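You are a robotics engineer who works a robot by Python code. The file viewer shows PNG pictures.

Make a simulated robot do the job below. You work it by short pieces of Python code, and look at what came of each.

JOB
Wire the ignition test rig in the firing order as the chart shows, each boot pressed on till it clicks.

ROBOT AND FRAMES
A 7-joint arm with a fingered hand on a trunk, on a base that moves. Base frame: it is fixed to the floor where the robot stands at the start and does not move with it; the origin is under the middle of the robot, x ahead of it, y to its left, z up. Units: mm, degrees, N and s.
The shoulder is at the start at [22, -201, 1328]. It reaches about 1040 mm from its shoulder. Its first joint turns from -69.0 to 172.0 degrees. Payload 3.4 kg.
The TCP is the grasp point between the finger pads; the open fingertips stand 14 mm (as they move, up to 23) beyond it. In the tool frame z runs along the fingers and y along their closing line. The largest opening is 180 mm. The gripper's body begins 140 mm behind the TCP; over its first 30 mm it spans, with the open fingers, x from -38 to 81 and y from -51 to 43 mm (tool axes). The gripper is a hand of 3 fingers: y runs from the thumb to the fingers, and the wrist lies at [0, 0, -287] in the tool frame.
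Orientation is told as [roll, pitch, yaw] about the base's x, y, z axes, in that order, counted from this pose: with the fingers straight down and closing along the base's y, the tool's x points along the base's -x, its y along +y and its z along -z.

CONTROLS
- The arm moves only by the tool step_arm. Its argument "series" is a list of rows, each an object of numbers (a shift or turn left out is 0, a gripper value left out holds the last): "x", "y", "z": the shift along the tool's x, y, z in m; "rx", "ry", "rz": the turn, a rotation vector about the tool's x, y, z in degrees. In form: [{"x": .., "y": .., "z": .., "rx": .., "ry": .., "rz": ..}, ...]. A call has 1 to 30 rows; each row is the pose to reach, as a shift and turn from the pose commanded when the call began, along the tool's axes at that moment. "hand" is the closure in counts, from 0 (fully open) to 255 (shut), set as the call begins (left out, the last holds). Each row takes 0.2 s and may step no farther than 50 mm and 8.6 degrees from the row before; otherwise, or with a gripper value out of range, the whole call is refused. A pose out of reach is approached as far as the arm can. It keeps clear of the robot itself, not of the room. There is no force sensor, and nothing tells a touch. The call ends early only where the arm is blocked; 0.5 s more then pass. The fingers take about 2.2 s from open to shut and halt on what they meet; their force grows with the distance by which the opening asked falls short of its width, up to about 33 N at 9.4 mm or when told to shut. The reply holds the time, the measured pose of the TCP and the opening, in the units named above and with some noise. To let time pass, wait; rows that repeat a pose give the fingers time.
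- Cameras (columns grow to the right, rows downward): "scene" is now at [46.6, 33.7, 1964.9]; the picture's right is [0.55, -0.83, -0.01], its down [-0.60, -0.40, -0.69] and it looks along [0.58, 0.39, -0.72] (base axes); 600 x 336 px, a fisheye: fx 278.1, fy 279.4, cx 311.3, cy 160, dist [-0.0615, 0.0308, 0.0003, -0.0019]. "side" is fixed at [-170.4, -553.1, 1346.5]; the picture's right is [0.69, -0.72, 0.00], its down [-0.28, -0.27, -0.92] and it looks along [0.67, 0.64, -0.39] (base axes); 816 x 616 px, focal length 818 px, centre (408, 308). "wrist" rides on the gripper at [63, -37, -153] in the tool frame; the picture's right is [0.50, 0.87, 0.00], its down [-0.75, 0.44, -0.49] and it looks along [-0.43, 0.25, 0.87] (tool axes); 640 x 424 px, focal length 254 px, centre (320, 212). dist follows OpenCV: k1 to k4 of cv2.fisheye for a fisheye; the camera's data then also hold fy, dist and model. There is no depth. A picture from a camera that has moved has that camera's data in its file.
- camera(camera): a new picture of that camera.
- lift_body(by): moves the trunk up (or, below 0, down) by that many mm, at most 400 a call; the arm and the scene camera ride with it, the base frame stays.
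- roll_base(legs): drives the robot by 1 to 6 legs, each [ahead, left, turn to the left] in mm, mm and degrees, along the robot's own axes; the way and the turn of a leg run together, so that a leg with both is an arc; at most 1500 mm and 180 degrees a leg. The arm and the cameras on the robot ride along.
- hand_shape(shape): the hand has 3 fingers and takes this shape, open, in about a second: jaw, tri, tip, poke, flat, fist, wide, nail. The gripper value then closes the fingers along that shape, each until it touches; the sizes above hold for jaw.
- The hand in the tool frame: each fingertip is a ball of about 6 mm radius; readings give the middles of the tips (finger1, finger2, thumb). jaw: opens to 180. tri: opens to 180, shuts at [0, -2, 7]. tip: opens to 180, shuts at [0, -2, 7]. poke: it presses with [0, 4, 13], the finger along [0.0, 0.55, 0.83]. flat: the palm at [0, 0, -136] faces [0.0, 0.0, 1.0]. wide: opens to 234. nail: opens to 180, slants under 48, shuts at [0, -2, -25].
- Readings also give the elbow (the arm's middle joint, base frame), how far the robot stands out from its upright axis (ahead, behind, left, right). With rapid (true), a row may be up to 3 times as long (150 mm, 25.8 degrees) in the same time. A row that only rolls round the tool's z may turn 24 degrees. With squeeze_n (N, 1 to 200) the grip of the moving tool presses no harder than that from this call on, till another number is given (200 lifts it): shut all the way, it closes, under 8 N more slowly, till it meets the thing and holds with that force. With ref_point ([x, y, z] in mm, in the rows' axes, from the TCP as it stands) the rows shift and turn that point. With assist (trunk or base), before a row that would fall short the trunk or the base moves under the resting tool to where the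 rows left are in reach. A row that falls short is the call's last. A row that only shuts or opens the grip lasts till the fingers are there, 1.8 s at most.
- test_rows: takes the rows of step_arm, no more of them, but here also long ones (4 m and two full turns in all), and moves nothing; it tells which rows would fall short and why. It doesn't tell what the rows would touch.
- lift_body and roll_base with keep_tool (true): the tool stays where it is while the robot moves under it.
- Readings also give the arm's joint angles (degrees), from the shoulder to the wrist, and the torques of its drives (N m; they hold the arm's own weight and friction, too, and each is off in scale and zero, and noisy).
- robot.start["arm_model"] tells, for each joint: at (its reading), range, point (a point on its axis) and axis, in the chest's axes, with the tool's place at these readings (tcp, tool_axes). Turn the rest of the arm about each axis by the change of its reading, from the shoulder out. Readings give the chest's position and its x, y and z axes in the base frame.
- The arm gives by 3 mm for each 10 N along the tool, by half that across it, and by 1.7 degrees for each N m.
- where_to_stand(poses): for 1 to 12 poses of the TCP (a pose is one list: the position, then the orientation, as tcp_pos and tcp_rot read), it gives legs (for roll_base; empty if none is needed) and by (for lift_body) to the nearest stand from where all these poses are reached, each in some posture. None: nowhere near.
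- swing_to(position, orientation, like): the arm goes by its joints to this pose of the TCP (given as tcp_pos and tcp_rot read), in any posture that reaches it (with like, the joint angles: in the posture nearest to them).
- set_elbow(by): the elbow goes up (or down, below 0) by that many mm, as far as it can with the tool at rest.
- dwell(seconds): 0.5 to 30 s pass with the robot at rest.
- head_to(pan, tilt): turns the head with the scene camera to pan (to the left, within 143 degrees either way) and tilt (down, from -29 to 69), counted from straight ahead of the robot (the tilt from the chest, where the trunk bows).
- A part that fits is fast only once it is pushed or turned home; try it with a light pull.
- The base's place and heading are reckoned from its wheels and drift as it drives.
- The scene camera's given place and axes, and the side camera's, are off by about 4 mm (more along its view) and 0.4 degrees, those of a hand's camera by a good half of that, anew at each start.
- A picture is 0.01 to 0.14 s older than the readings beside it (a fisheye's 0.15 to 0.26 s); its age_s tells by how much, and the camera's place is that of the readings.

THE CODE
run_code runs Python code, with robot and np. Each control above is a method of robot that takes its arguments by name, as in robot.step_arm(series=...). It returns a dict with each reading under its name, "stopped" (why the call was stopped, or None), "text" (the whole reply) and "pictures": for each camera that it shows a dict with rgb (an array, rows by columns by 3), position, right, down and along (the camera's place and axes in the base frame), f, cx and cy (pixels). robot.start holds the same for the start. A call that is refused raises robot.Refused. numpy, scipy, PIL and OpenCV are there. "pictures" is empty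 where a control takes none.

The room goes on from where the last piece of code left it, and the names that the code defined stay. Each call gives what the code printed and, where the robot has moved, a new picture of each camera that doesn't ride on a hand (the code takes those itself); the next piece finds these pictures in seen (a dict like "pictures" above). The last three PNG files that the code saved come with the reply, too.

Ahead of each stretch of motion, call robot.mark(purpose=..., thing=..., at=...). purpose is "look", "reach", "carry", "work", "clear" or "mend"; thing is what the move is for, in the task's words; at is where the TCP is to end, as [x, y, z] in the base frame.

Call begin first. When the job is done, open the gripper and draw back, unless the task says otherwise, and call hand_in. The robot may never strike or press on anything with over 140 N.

Request:
begin()

```text
The code runs in /workdir/runs/start0.
t: 0.0
tcp_pos: [348.9, -362.2, 1111.0]
tcp_rot: [0.1, 0.1, 0.0]
gripper_width: 179.9
shape: jaw
fingertips: [[83.4, 48.1, 7.4], [-82.7, 48.1, 7.5], [-0.3, -96.0, 7.7]]
joint angles: [-7.4, 103.3, 11.3, 120.6, -77.2, 86.3, 122.4]
joint torques: [9.21, 15.08, 7.79, -2.61, 0.67, -0.05, -0.06]
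elbow: [67.6, -572.6, 1414.6]
trunk travel left (down, up): [-434.0, 108.0]
robot x, y, heading: [0.6, -2.6, 0.1]
stands out: [441.0, 256.0, 235.0, 662.0]
chest position: [3.2, -8.1, 1327.9]
chest axes: [[1.0, 0.0, -0.0084], [0.0, 1.0, 0.0058], [0.0084, -0.0058, 0.9999]]
head pan, tilt: [33.7, 46.2]
at 0 s; pictures: scene, side
```

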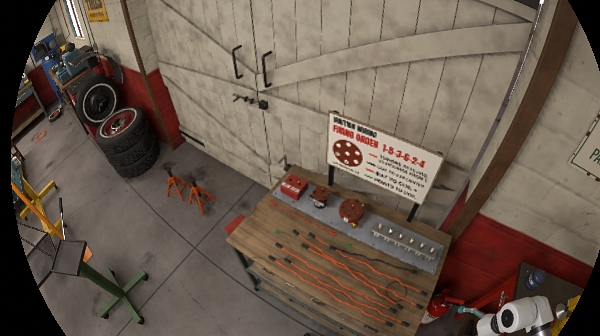

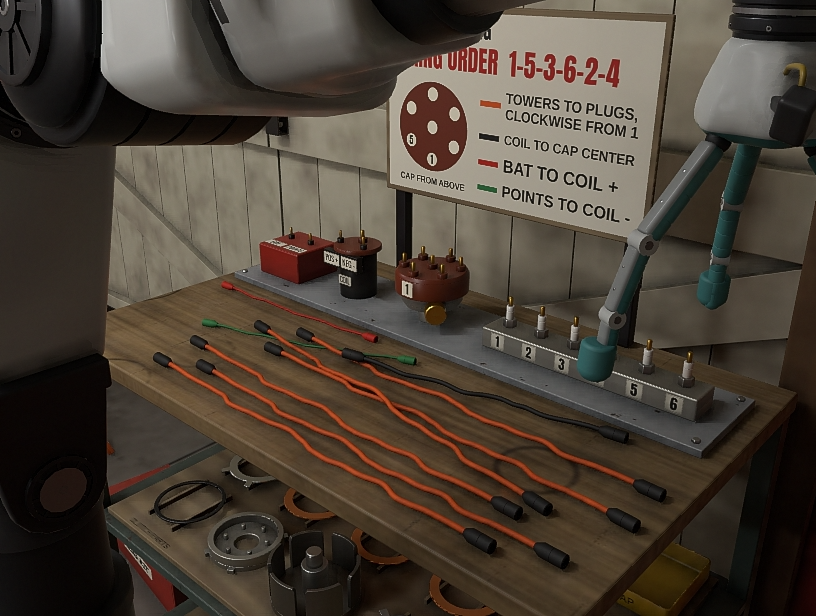

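```python
import pprint
s=robot.start
for k,v in s.items():
    if k!='pictures': print(k, v)
from PIL import Image
for k,p in s['pictures'].items():
    print(k,{a:b for a,b in p.items() if a!='rgb'})
im=Image.fromarray(s['pictures']['side']['rgb'])
im.crop((220,200,520,400)).resize((1500,1000),Image.LANCZOS).save('a.png')
im=Image.fromarray(s['pictures']['scene']['rgb'])
im.crop((210,100,470,336)).resize((1300,1180),Image.LANCZOS).save('b.png')
r=robot.camera(camera='wrist')
p=r['pictures']['wrist'];print({a:b for a,b in p.items() if a!='rgb'})
Image.fromarray(p['rgb']).resize((1280,848),Image.LANCZOS).save('c.png')
```

```text
stopped None
text t: 0.0
tcp_pos: [348.9, -362.2, 1111.0]
tcp_rot: [0.1, 0.1, 0.0]
gripper_width: 179.9
shape: jaw
fingertips: [[83.4, 48.1, 7.4], [-82.7, 48.1, 7.5], [-0.3, -96.0, 7.7]]
joint angles: [-7.4, 103.3, 11.3, 120.6, -77.2, 86.3, 122.4]
joint torques: [9.21, 15.08, 7.79, -2.61, 0.67, -0.05, -0.06]
elbow: [67.6, -572.6, 1414.6]
trunk travel left (down, up): [-434.0, 108.0]
robot x, y, heading: [0.6, -2.6, 0.1]
stands out: [441.0, 256.0, 235.0, 662.0]
chest position: [3.2, -8.1, 1327.9]
chest axes: [[1.0, 0.0, -0.0084], [0.0, 1.0, 0.0058], [0.0084, -0.0058, 0.9999]]
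head pan, tilt: [33.7, 46.2]
t 0.0
tcp_pos [348.9, -362.2, 1111.0]
tcp_rot [0.1, 0.1, 0.0]
gripper_width 179.9
shape jaw
fingertips [[83.4, 48.1, 7.4], [-82.7, 48.1, 7.5], [-0.3, -96.0, 7.7]]
joint angles [-7.4, 103.3, 11.3, 120.6, -77.2, 86.3, 122.4]
joint torques [9.21, 15.08, 7.79, -2.61, 0.67, -0.05, -0.06]
elbow [67.6, -572.6, 1414.6]
trunk travel left (down, up) [-434.0, 108.0]
robot x, y, heading [0.6, -2.6, 0.1]
stands out [441.0, 256.0, 235.0, 662.0]
chest position [3.2, -8.1, 1327.9]
chest axes [[1.0, 0.0, -0.0084], [0.0, 1.0, 0.0058], [0.0084, -0.0058, 0.9999]]
head pan, tilt [33.7, 46.2]
arm_model {'at': [-7.39, 103.29, 11.3, 120.65, -77.18, 86.26, 122.38], 'range': [[-66.0, 170.0], [-23.0, 147.0], [-147.0, 147.0], [2.0, 144.0], [-164.0, 164.0], [-115.0, 115.0], [-172.0, 172.0]], 'point': [[18.1, -118.4, 1.3], [18.1, -193.3, 1.7], [21.4, -305.5, 28.7], [61.3, -565.8, 93.7], [174.2, -531.2, 93.9], [342.2, -346.1, 77.7], [342.6, -346.6, 22.7]], 'axis': [[0.0, -1.0, 0.0058], [-0.9919, 0.0008, 0.1272], [0.0292, -0.9719, 0.2337], [-0.0731, 0.2311, 0.9702], [0.8428, 0.5345, -0.0638], [-0.5362, 0.844, -0.0128], [0.008, -0.0101, -0.9999]], 'slides': [False, False, False, False, False, False, False], 'tcp': [344.5, -349.0, -209.5], 'tool_axes': [[-1.0, -0.0009, -0.008], [-0.0008, 0.9999, -0.0101], [0.008, -0.0101, -0.9999]]}
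scene {'position': array([  46.6,   33.7, 1964.9]), 'right': array([ 0.5542, -0.8324, -0.0056]), 'down': array([-0.6014, -0.3957, -0.6941]), 'along': array([ 0.5755,  0.388 , -0.7199]), 'f': 278.1, 'cx': 311.3, 'cy': 160.0, 'fy': 279.4, 'dist': array([-0.0615,  0.0308,  0.0003, -0.0019]), 'model': 'fisheye', 'age_s': 0.171}
wrist {'position': array([ 285.3, -399.8, 1262.9]), 'right': array([-0.5006,  0.8657,  0.0022]), 'down': array([0.7546, 0.4352, 0.4912]), 'along': array([ 0.4243,  0.2476, -0.871 ]), 'f': 254.2, 'cx': 320.0, 'cy': 212.0, 'age_s': 0.032}
side {'position': array([-170.4, -553.1, 1346.5]), 'right': array([ 0.69  , -0.7238,  0.    ]), 'down': array([-0.2832, -0.2699, -0.9203]), 'along': array([ 0.6661,  0.635 , -0.3912]), 'f': 817.7, 'cx': 408.0, 'cy': 308.0, 'age_s': 0.096}
{'position': array([ 285.3, -399.8, 1262.9]), 'right': array([-0.5006,  0.8657,  0.0022]), 'down': array([0.7546, 0.4352, 0.4912]), 'along': array([ 0.4243,  0.2476, -0.871 ]), 'f': 254.2, 'cx': 320.0, 'cy': 212.0, 'age_s': 0.032}
at 0 s; pictures: a.png, b.png, c.png
```

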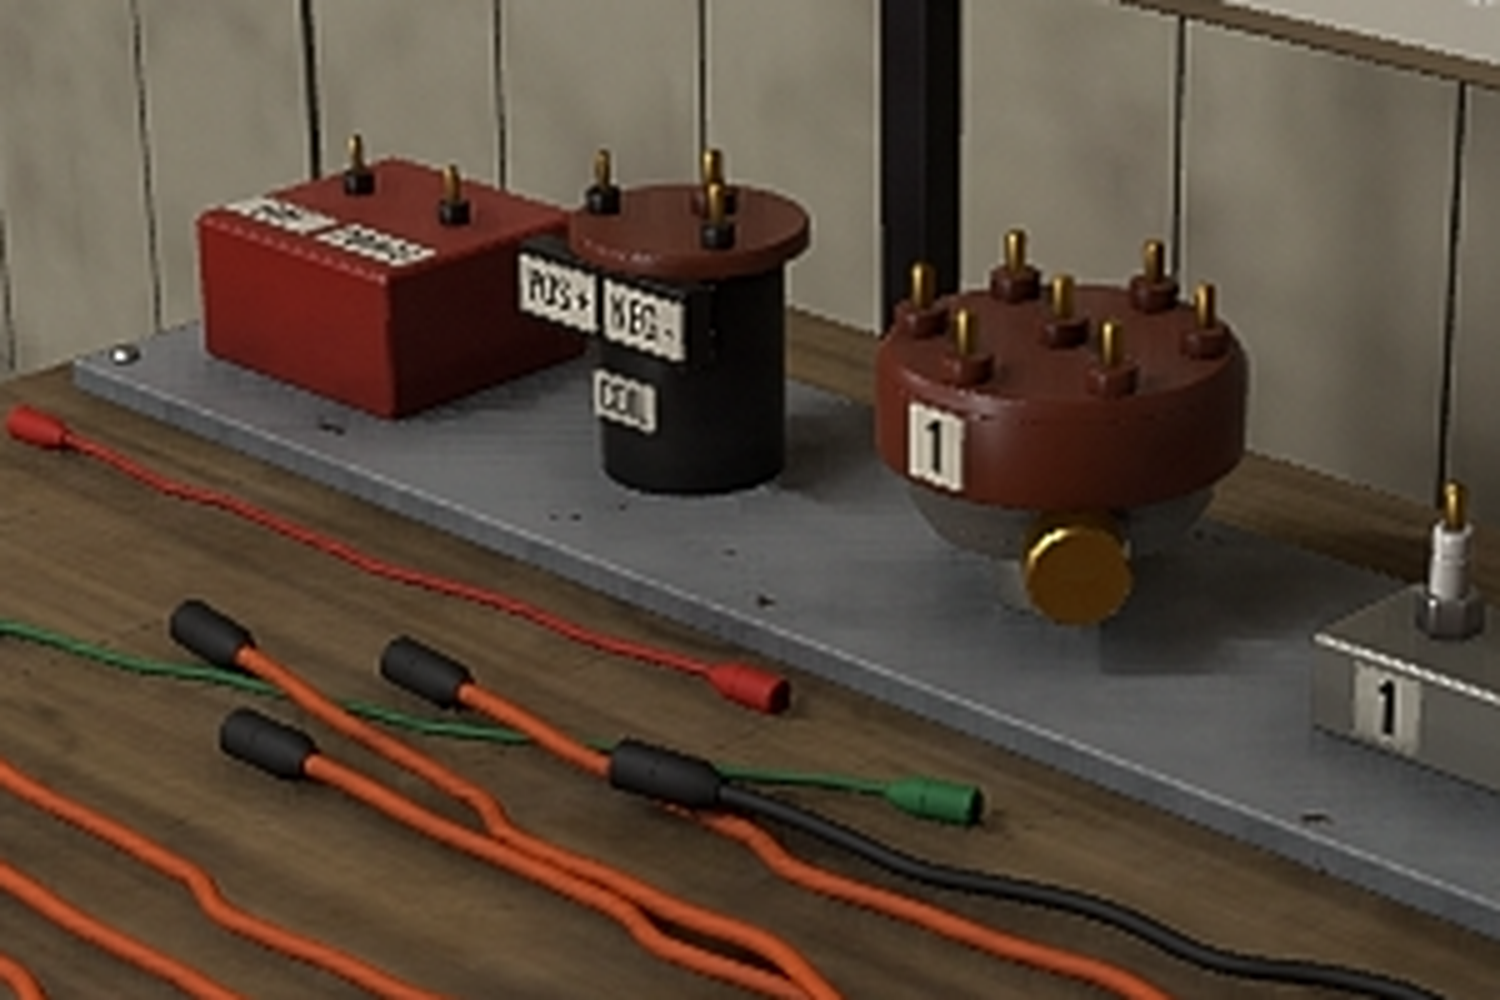

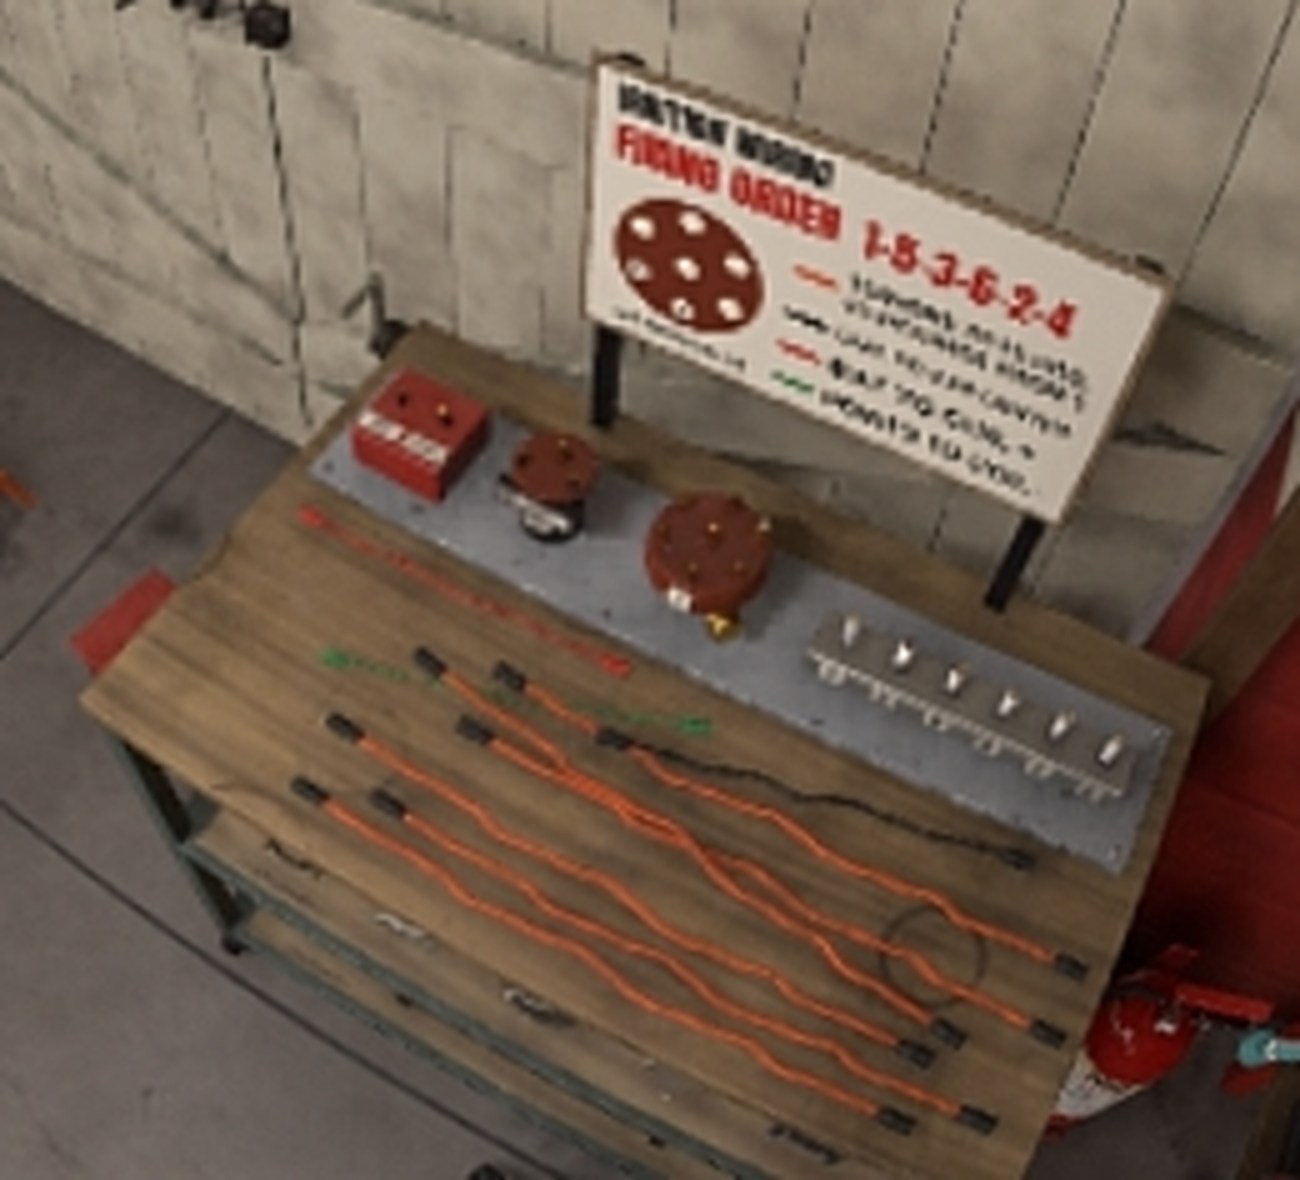

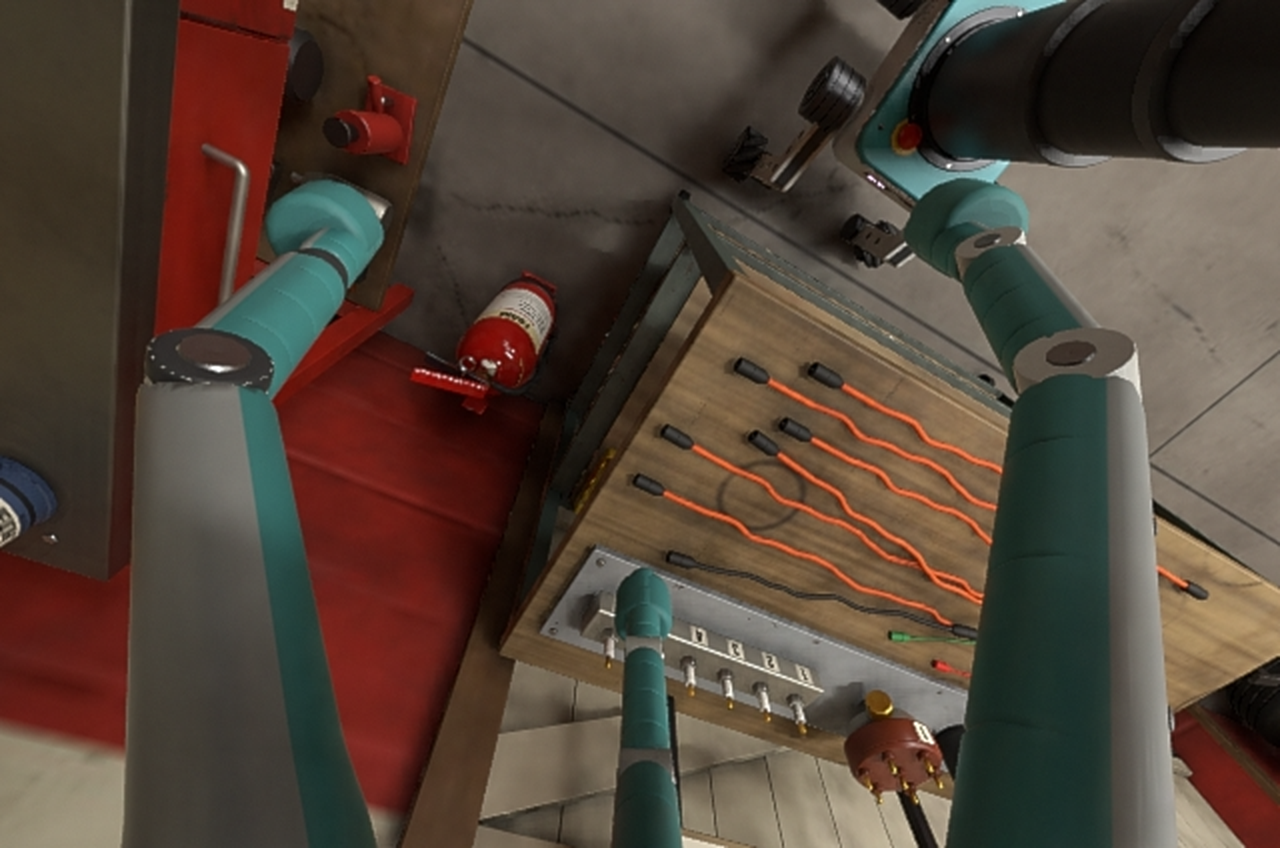

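```python
import cv2
from PIL import Image, ImageDraw
from scipy.spatial.transform import Rotation as Rot
from scipy.optimize import least_squares
np.set_printoptions(precision=1,suppress=True,linewidth=150)
def axes(p):
    M=np.array([p['right'],p['down'],p['along']],float)
    U,_,V=np.linalg.svd(M); return U@V
def ray(p,u,v):
    M=axes(p)
    if p.get('model')=='fisheye':
        K=np.array([[p['f'],0,p['cx']],[0,p['fy'],p['cy']],[0,0,1.]])
        x,y=cv2.fisheye.undistortPoints(np.array([[[u,v]]],float),K,np.array(p['dist'],float))[0,0]
    else: x=(u-p['cx'])/p['f'];y=(v-p['cy'])/p['f']
    d=M.T@np.array([x,y,1]);return np.array(p['position'],float),d/np.linalg.norm(d)
def proj(p,X):
    c=axes(p)@(np.array(X,float)-p['position'])
    if p.get('model')=='fisheye':
        r=np.hypot(c[0],c[1]);th=np.arctan2(r,c[2]);k=p['dist']
        td=th*(1+k[0]*th**2+k[1]*th**4+k[2]*th**6+k[3]*th**8)
        return np.array([p['cx']+p['f']*td*c[0]/r,p['cy']+p['fy']*td*c[1]/r])
    return np.array([p['cx']+p['f']*c[0]/c[2],p['cy']+p['f']*c[1]/c[2]])
def onz(p,u,v,z):
    o,d=ray(p,u,v);return o+d*(z-o[2])/d[2]
def tri(obs):
    A=np.zeros((3,3));b=np.zeros(3)
    for p,u,v in obs:
        o,d=ray(p,u,v);P=np.eye(3)-np.outer(d,d);A+=P;b+=P@o
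    X=np.linalg.solve(A,b)
    return X,[np.round(proj(p,X)-[u,v],1) for p,u,v in obs]
def snap(cam,n=6):
    ps=[robot.camera(camera=cam)['pictures'][cam] for i in range(n)]
    p=dict(ps[-1]);p['rgb']=np.mean([q['rgb'] for q in ps],0).round().astype(np.uint8)
    for k in('position','right','down','along'):p[k]=np.mean([q[k] for q in ps],0)
    return p
def crop(p,box,sc,name,marks=(),grid=10,gamma=1.0):
    # pixel index convention: pixel (u,v) has its centre at integer coordinates +0.5 -> we use continuous coords (corner origin)
    rgb=p['rgb'] if gamma==1 else (255*(p['rgb']/255.)**gamma).astype(np.uint8)
    x0,y0,x1,y1=[int(round(b)) for b in box]
    im=Image.fromarray(rgb).crop((x0,y0,x1,y1)).resize((int((x1-x0)*sc),int((y1-y0)*sc)),Image.BICUBIC)
    d=ImageDraw.Draw(im)
    if grid:
        for x in range((x0//grid+1)*grid,x1,grid):
            d.line([((x-x0)*sc,0),((x-x0)*sc,8)],fill='yellow');d.text(((x-x0)*sc+2,8),str(x),fill='yellow')
        for y in range((y0//grid+1)*grid,y1,grid):
            d.line([(0,(y-y0)*sc),(8,(y-y0)*sc)],fill='yellow');d.text((10,(y-y0)*sc-5),str(y),fill='yellow')
    for m in marks:
        x,y=(m[0]-x0)*sc,(m[1]-y0)*sc
        d.line([(x-5,y),(x+5,y)],fill='cyan');d.line([(x,y-5),(x,y+5)],fill='cyan')
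    if name: im.save(name)
    return im
S0=snap('side');C0=snap('scene');W0=snap('wrist')
crop(S0,(240,215,490,335),6,'a.png')
crop(S0,(470,280,770,470),5,'b.png')
crop(W0,(260,260,500,424),6,'c.png')
```

```text
at 0 s; pictures: a.png, b.png, c.png
```

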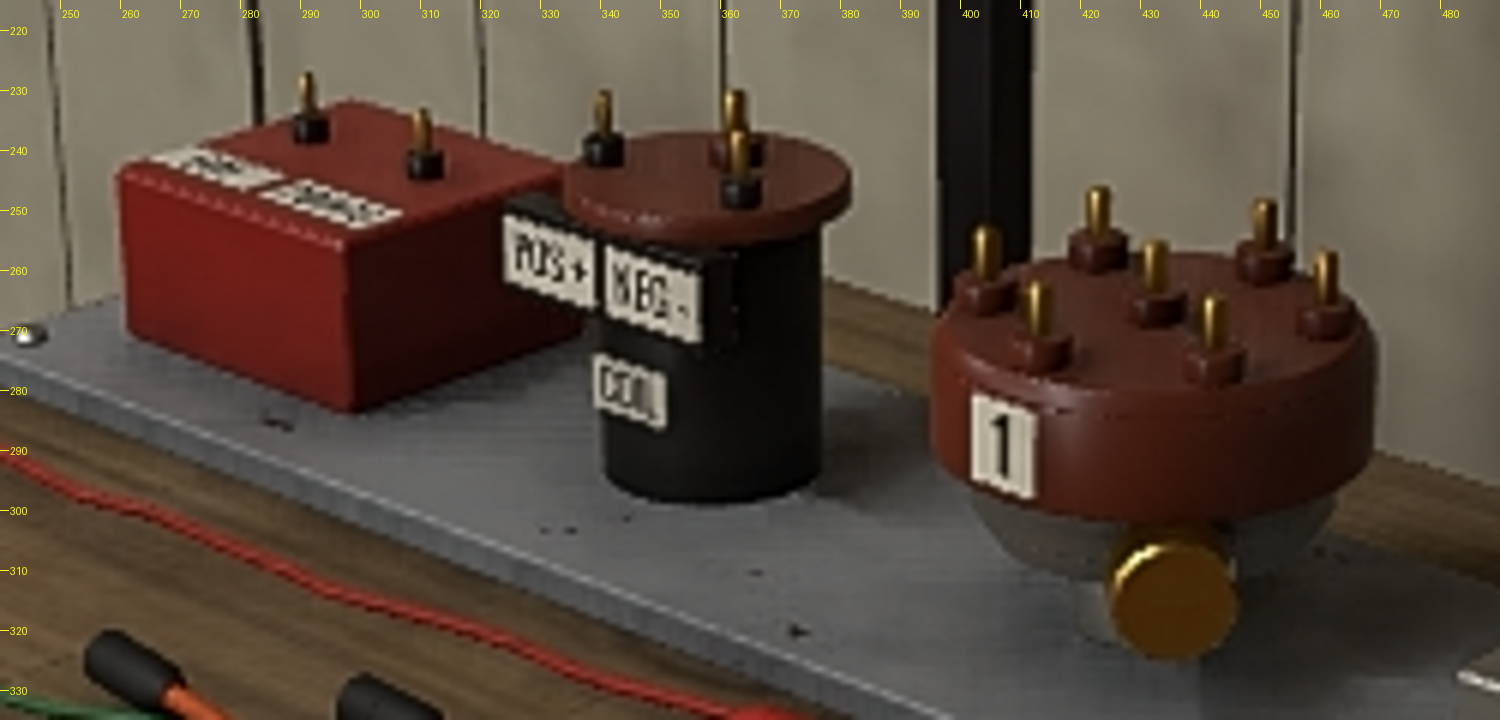

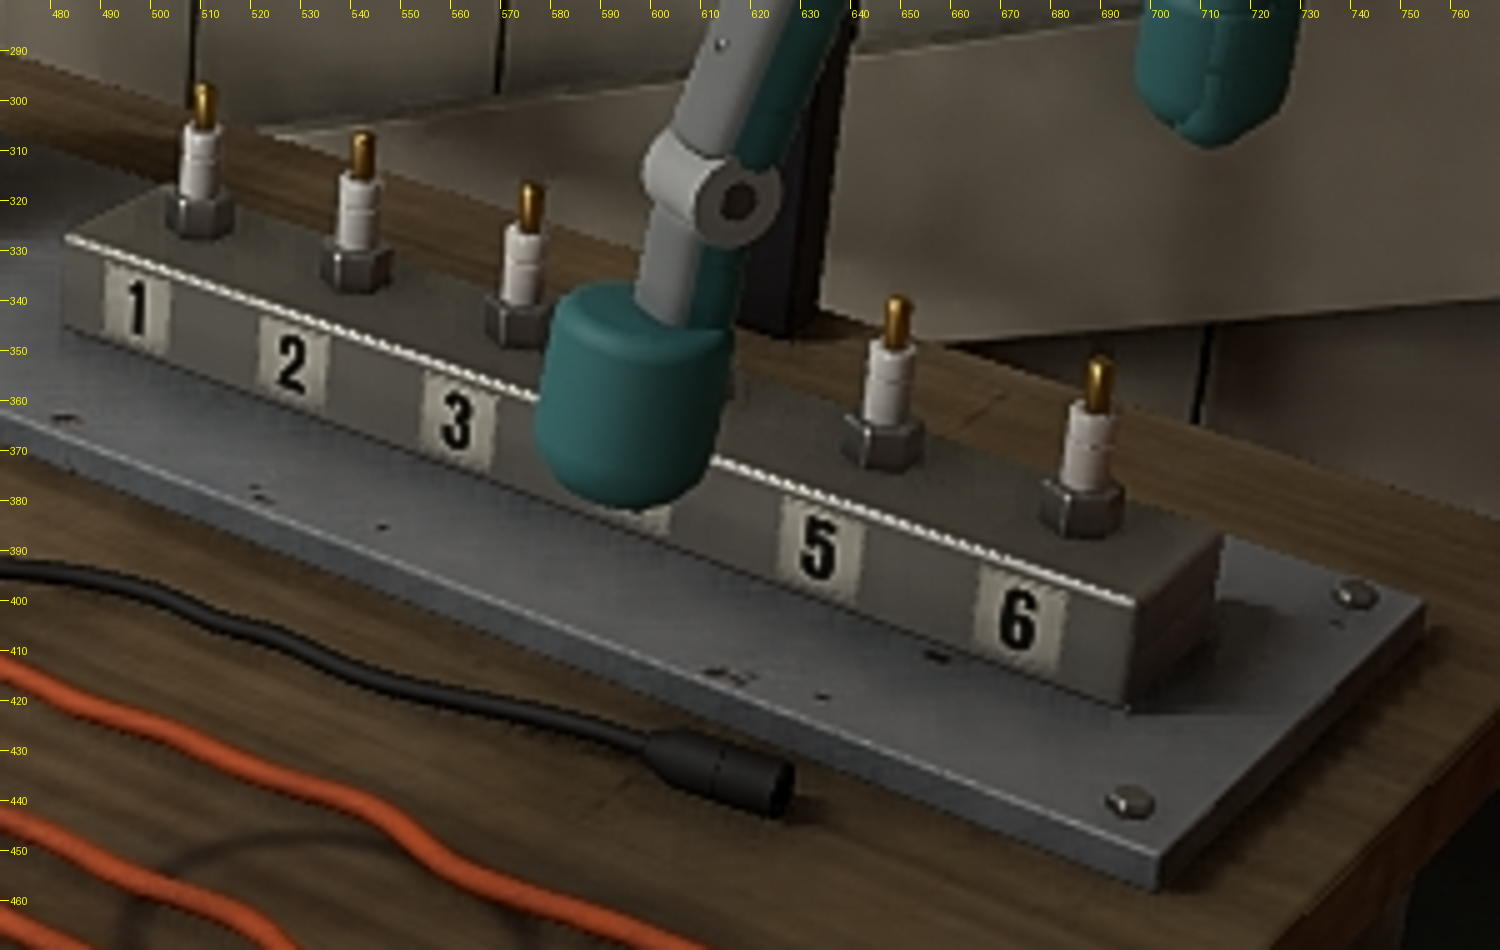

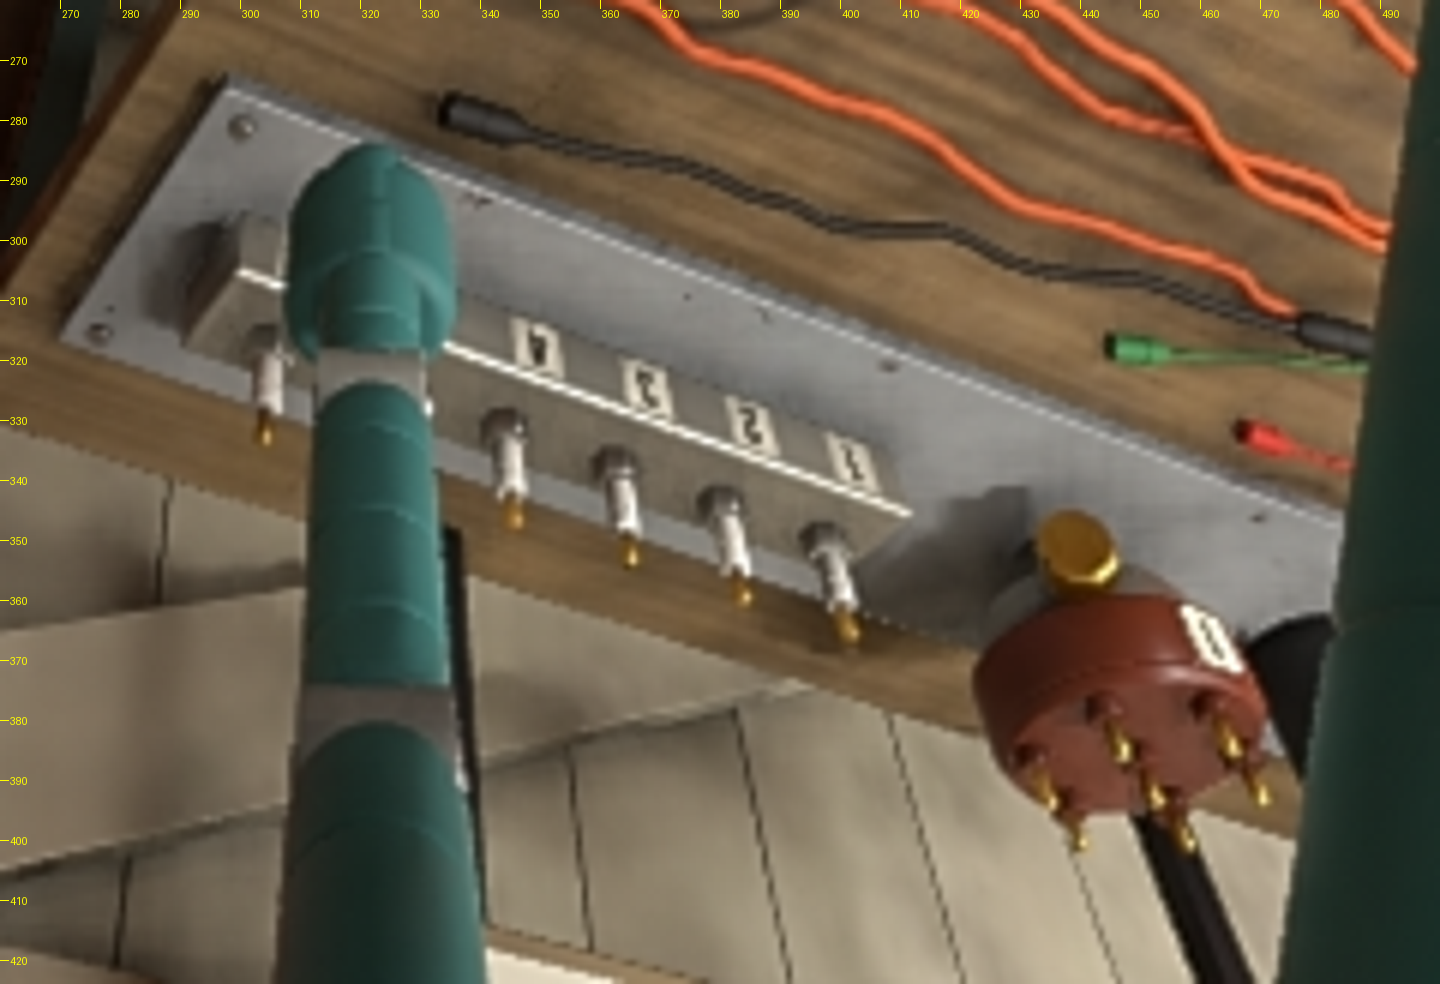

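```python
crop(C0,(265,165,455,336),7,'a.png')
crop(S0,(130,265,440,400),5,'b.png')
crop(S0,(440,410,700,590),5,'c.png')
def px(box,sc,x,y): return (box[0]+x/sc,box[1]+y/sc)
A=lambda x,y:px((240,215),6,x,y);B=lambda x,y:px((470,280),5,x,y);Cc=lambda x,y:px((260,260),6,x,y)
pairs={'p1':(B(205,85),Cc(852,643)),'p2':(B(364,132),Cc(745,605)),'p3':(B(532,183),Cc(632,567)),'p6':(B(1100,357),Cc(264,445)),
't1':(A(1037,282),Cc(1236,760)),'t5':(A(985,228),Cc(1265,806)),'t3':(A(1098,187),Cc(1190,852)),'t6':(A(1264,200),Cc(1082,851)),'t2':(A(1326,252),Cc(1053,811)),'t4':(A(1214,297),Cc(1127,764)),'tc':(A(1155,242),Cc(1160,808)),
'screwFR':(B(1132,800),Cc(241,126)),'screwBR':(B(1356,593),Cc(99,333)),'plateFR':(B(1158,856),Cc(226,88)),'blk':(B(65,237),Cc(912,513)),'blackR':(B(790,788),Cc(443,108))}
for k,(a,b) in pairs.items(): print(k,*tri([(S0,*a),(W0,*b)]))
```

```text
p1 [770.3 129.4 878.1] [array([-1. , -1.8]), array([-0.9, -1.1])]
p2 [770.7  71.3 878.7] [array([-1. , -1.5]), array([-0.8, -0.9])]
p3 [775.4  16.  876.9] [array([-0.9, -1.1]), array([-0.6, -0.7])]
p6 [ 790.4 -151.8  871. ] [array([-0.2, -0.1]), array([-0.1, -0. ])]
t1 [712.5 279.4 912.8] [array([-0.6, -2. ]), array([-1. , -1.4])]
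t5 [733.  317.9 913.3] [array([-0.5, -2. ]), array([-0.9, -1.4])]
t3 [778.5 318.3 913.6] [array([-0.5, -1.8]), array([-0.8, -1.4])]
t6 [808.1 283.2 910.1] [array([-0.5, -1.5]), array([-0.6, -1.1])]
t2 [783.  240.2 912.8] [array([-0.7, -2.1]), array([-0.9, -1.5])]
t4 [737.6 240.2 912.5] [array([-0.8, -2.5]), array([-1.1, -1.7])]
tc [756.2 277.3 913.7] [array([-0.7, -2.2]), array([-1. , -1.6])]
screwFR [ 704.9 -212.5  799.5] [array([0., 0.]), array([0., 0.])]
screwBR [ 855.9 -206.1  794. ] [array([0.4, 0.1]), array([0.2, 0. ])]
plateFR [ 694.4 -225.2  793.8] [array([0.2, 0.1]), array([0.1, 0. ])]
blk [733.9 152.2 831.5] [array([-0.9, -1.4]), array([-0.7, -0.8])]
blackR [ 658.8 -143.8  794.7] [array([-0.5, -0.3]), array([-0.3, -0.1])]
at 0 s; pictures: a.png, b.png, c.png
```

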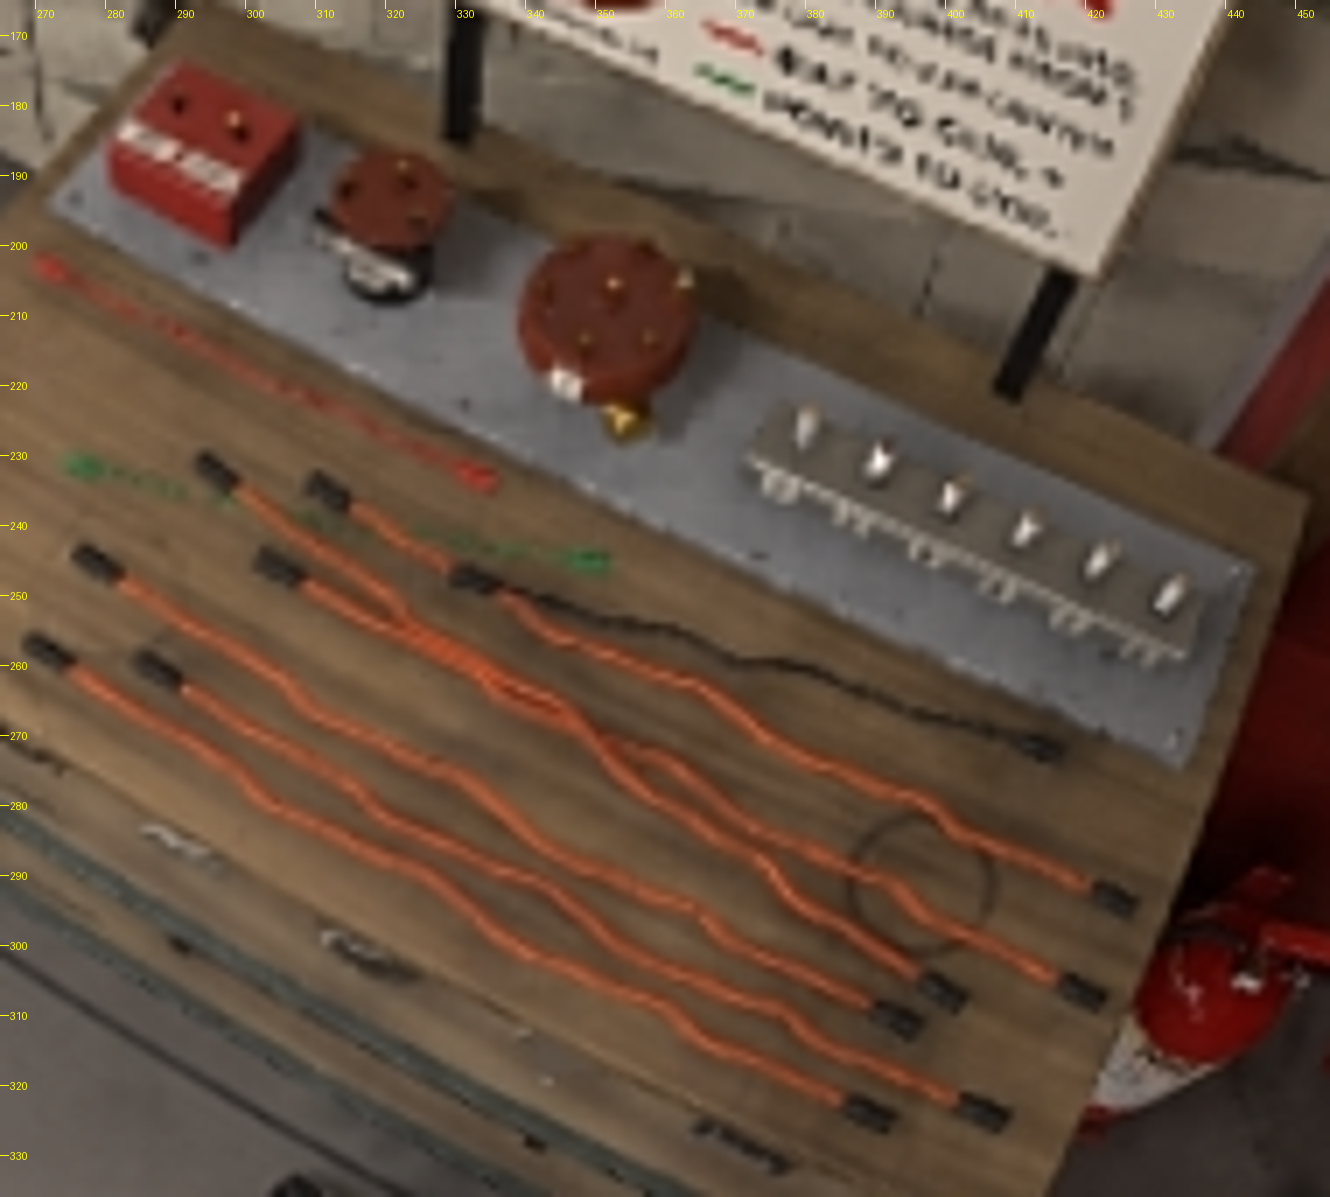

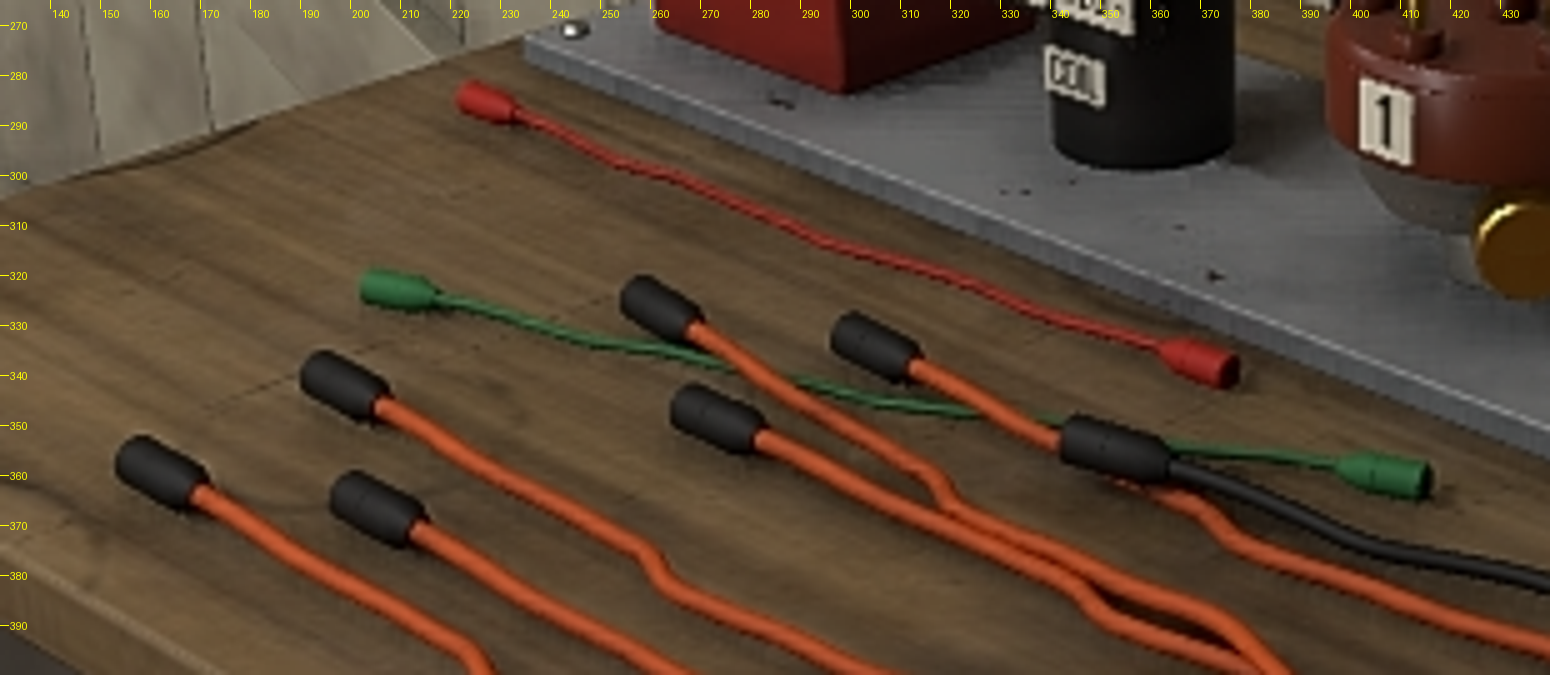

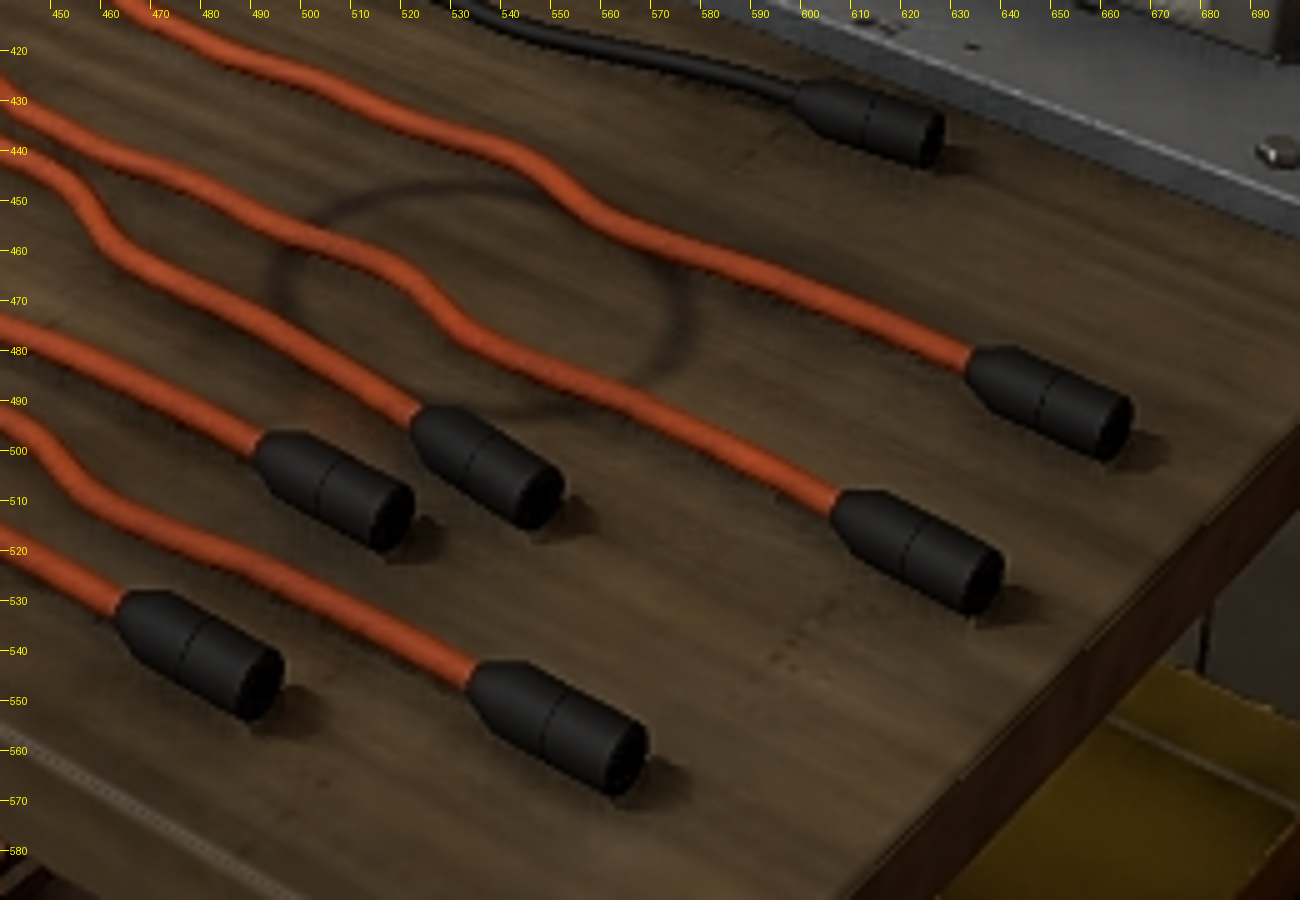

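```python
def R_of(rpy):
    return Rot.from_euler('xyz',rpy,degrees=True).as_matrix()@np.diag([-1.,1,-1])
def rpy_of(R): return Rot.from_matrix(R@np.diag([-1.,1,-1])).as_euler('xyz',degrees=True)
R0=R_of(s['tcp_rot']);P0=np.array(s['tcp_pos'])
tips=[P0+R0@np.array(t) for t in s['fingertips']]
print(tips)
crop(S0,(560,0,816,400),3,'a.png',marks=[proj(S0,t) for t in tips],grid=20,gamma=.7)
crop(W0,(0,0,640,424),2.4,'b.png',marks=[proj(W0,t) for t in tips],grid=20,gamma=.8)
crop(C0,(440,270,600,336),8,'c.png')
for t in tips: print(np.linalg.norm(t-S0['position']),axes(S0)[2]@(t-S0['position']),axes(W0)[2]@(t-W0['position']))
```

```text
[array([ 265.5, -314.1, 1103.8]), array([ 431.6, -314.1, 1103.4]), array([ 349.2, -458.2, 1103.1])]
553.1852160109954 537.0637323450427 151.36969159266272
691.8047615732604 647.8580957399212 222.1812187060053
581.5552313516323 501.58494648723075 151.81397003372967
at 0 s; pictures: a.png, b.png, c.png
```

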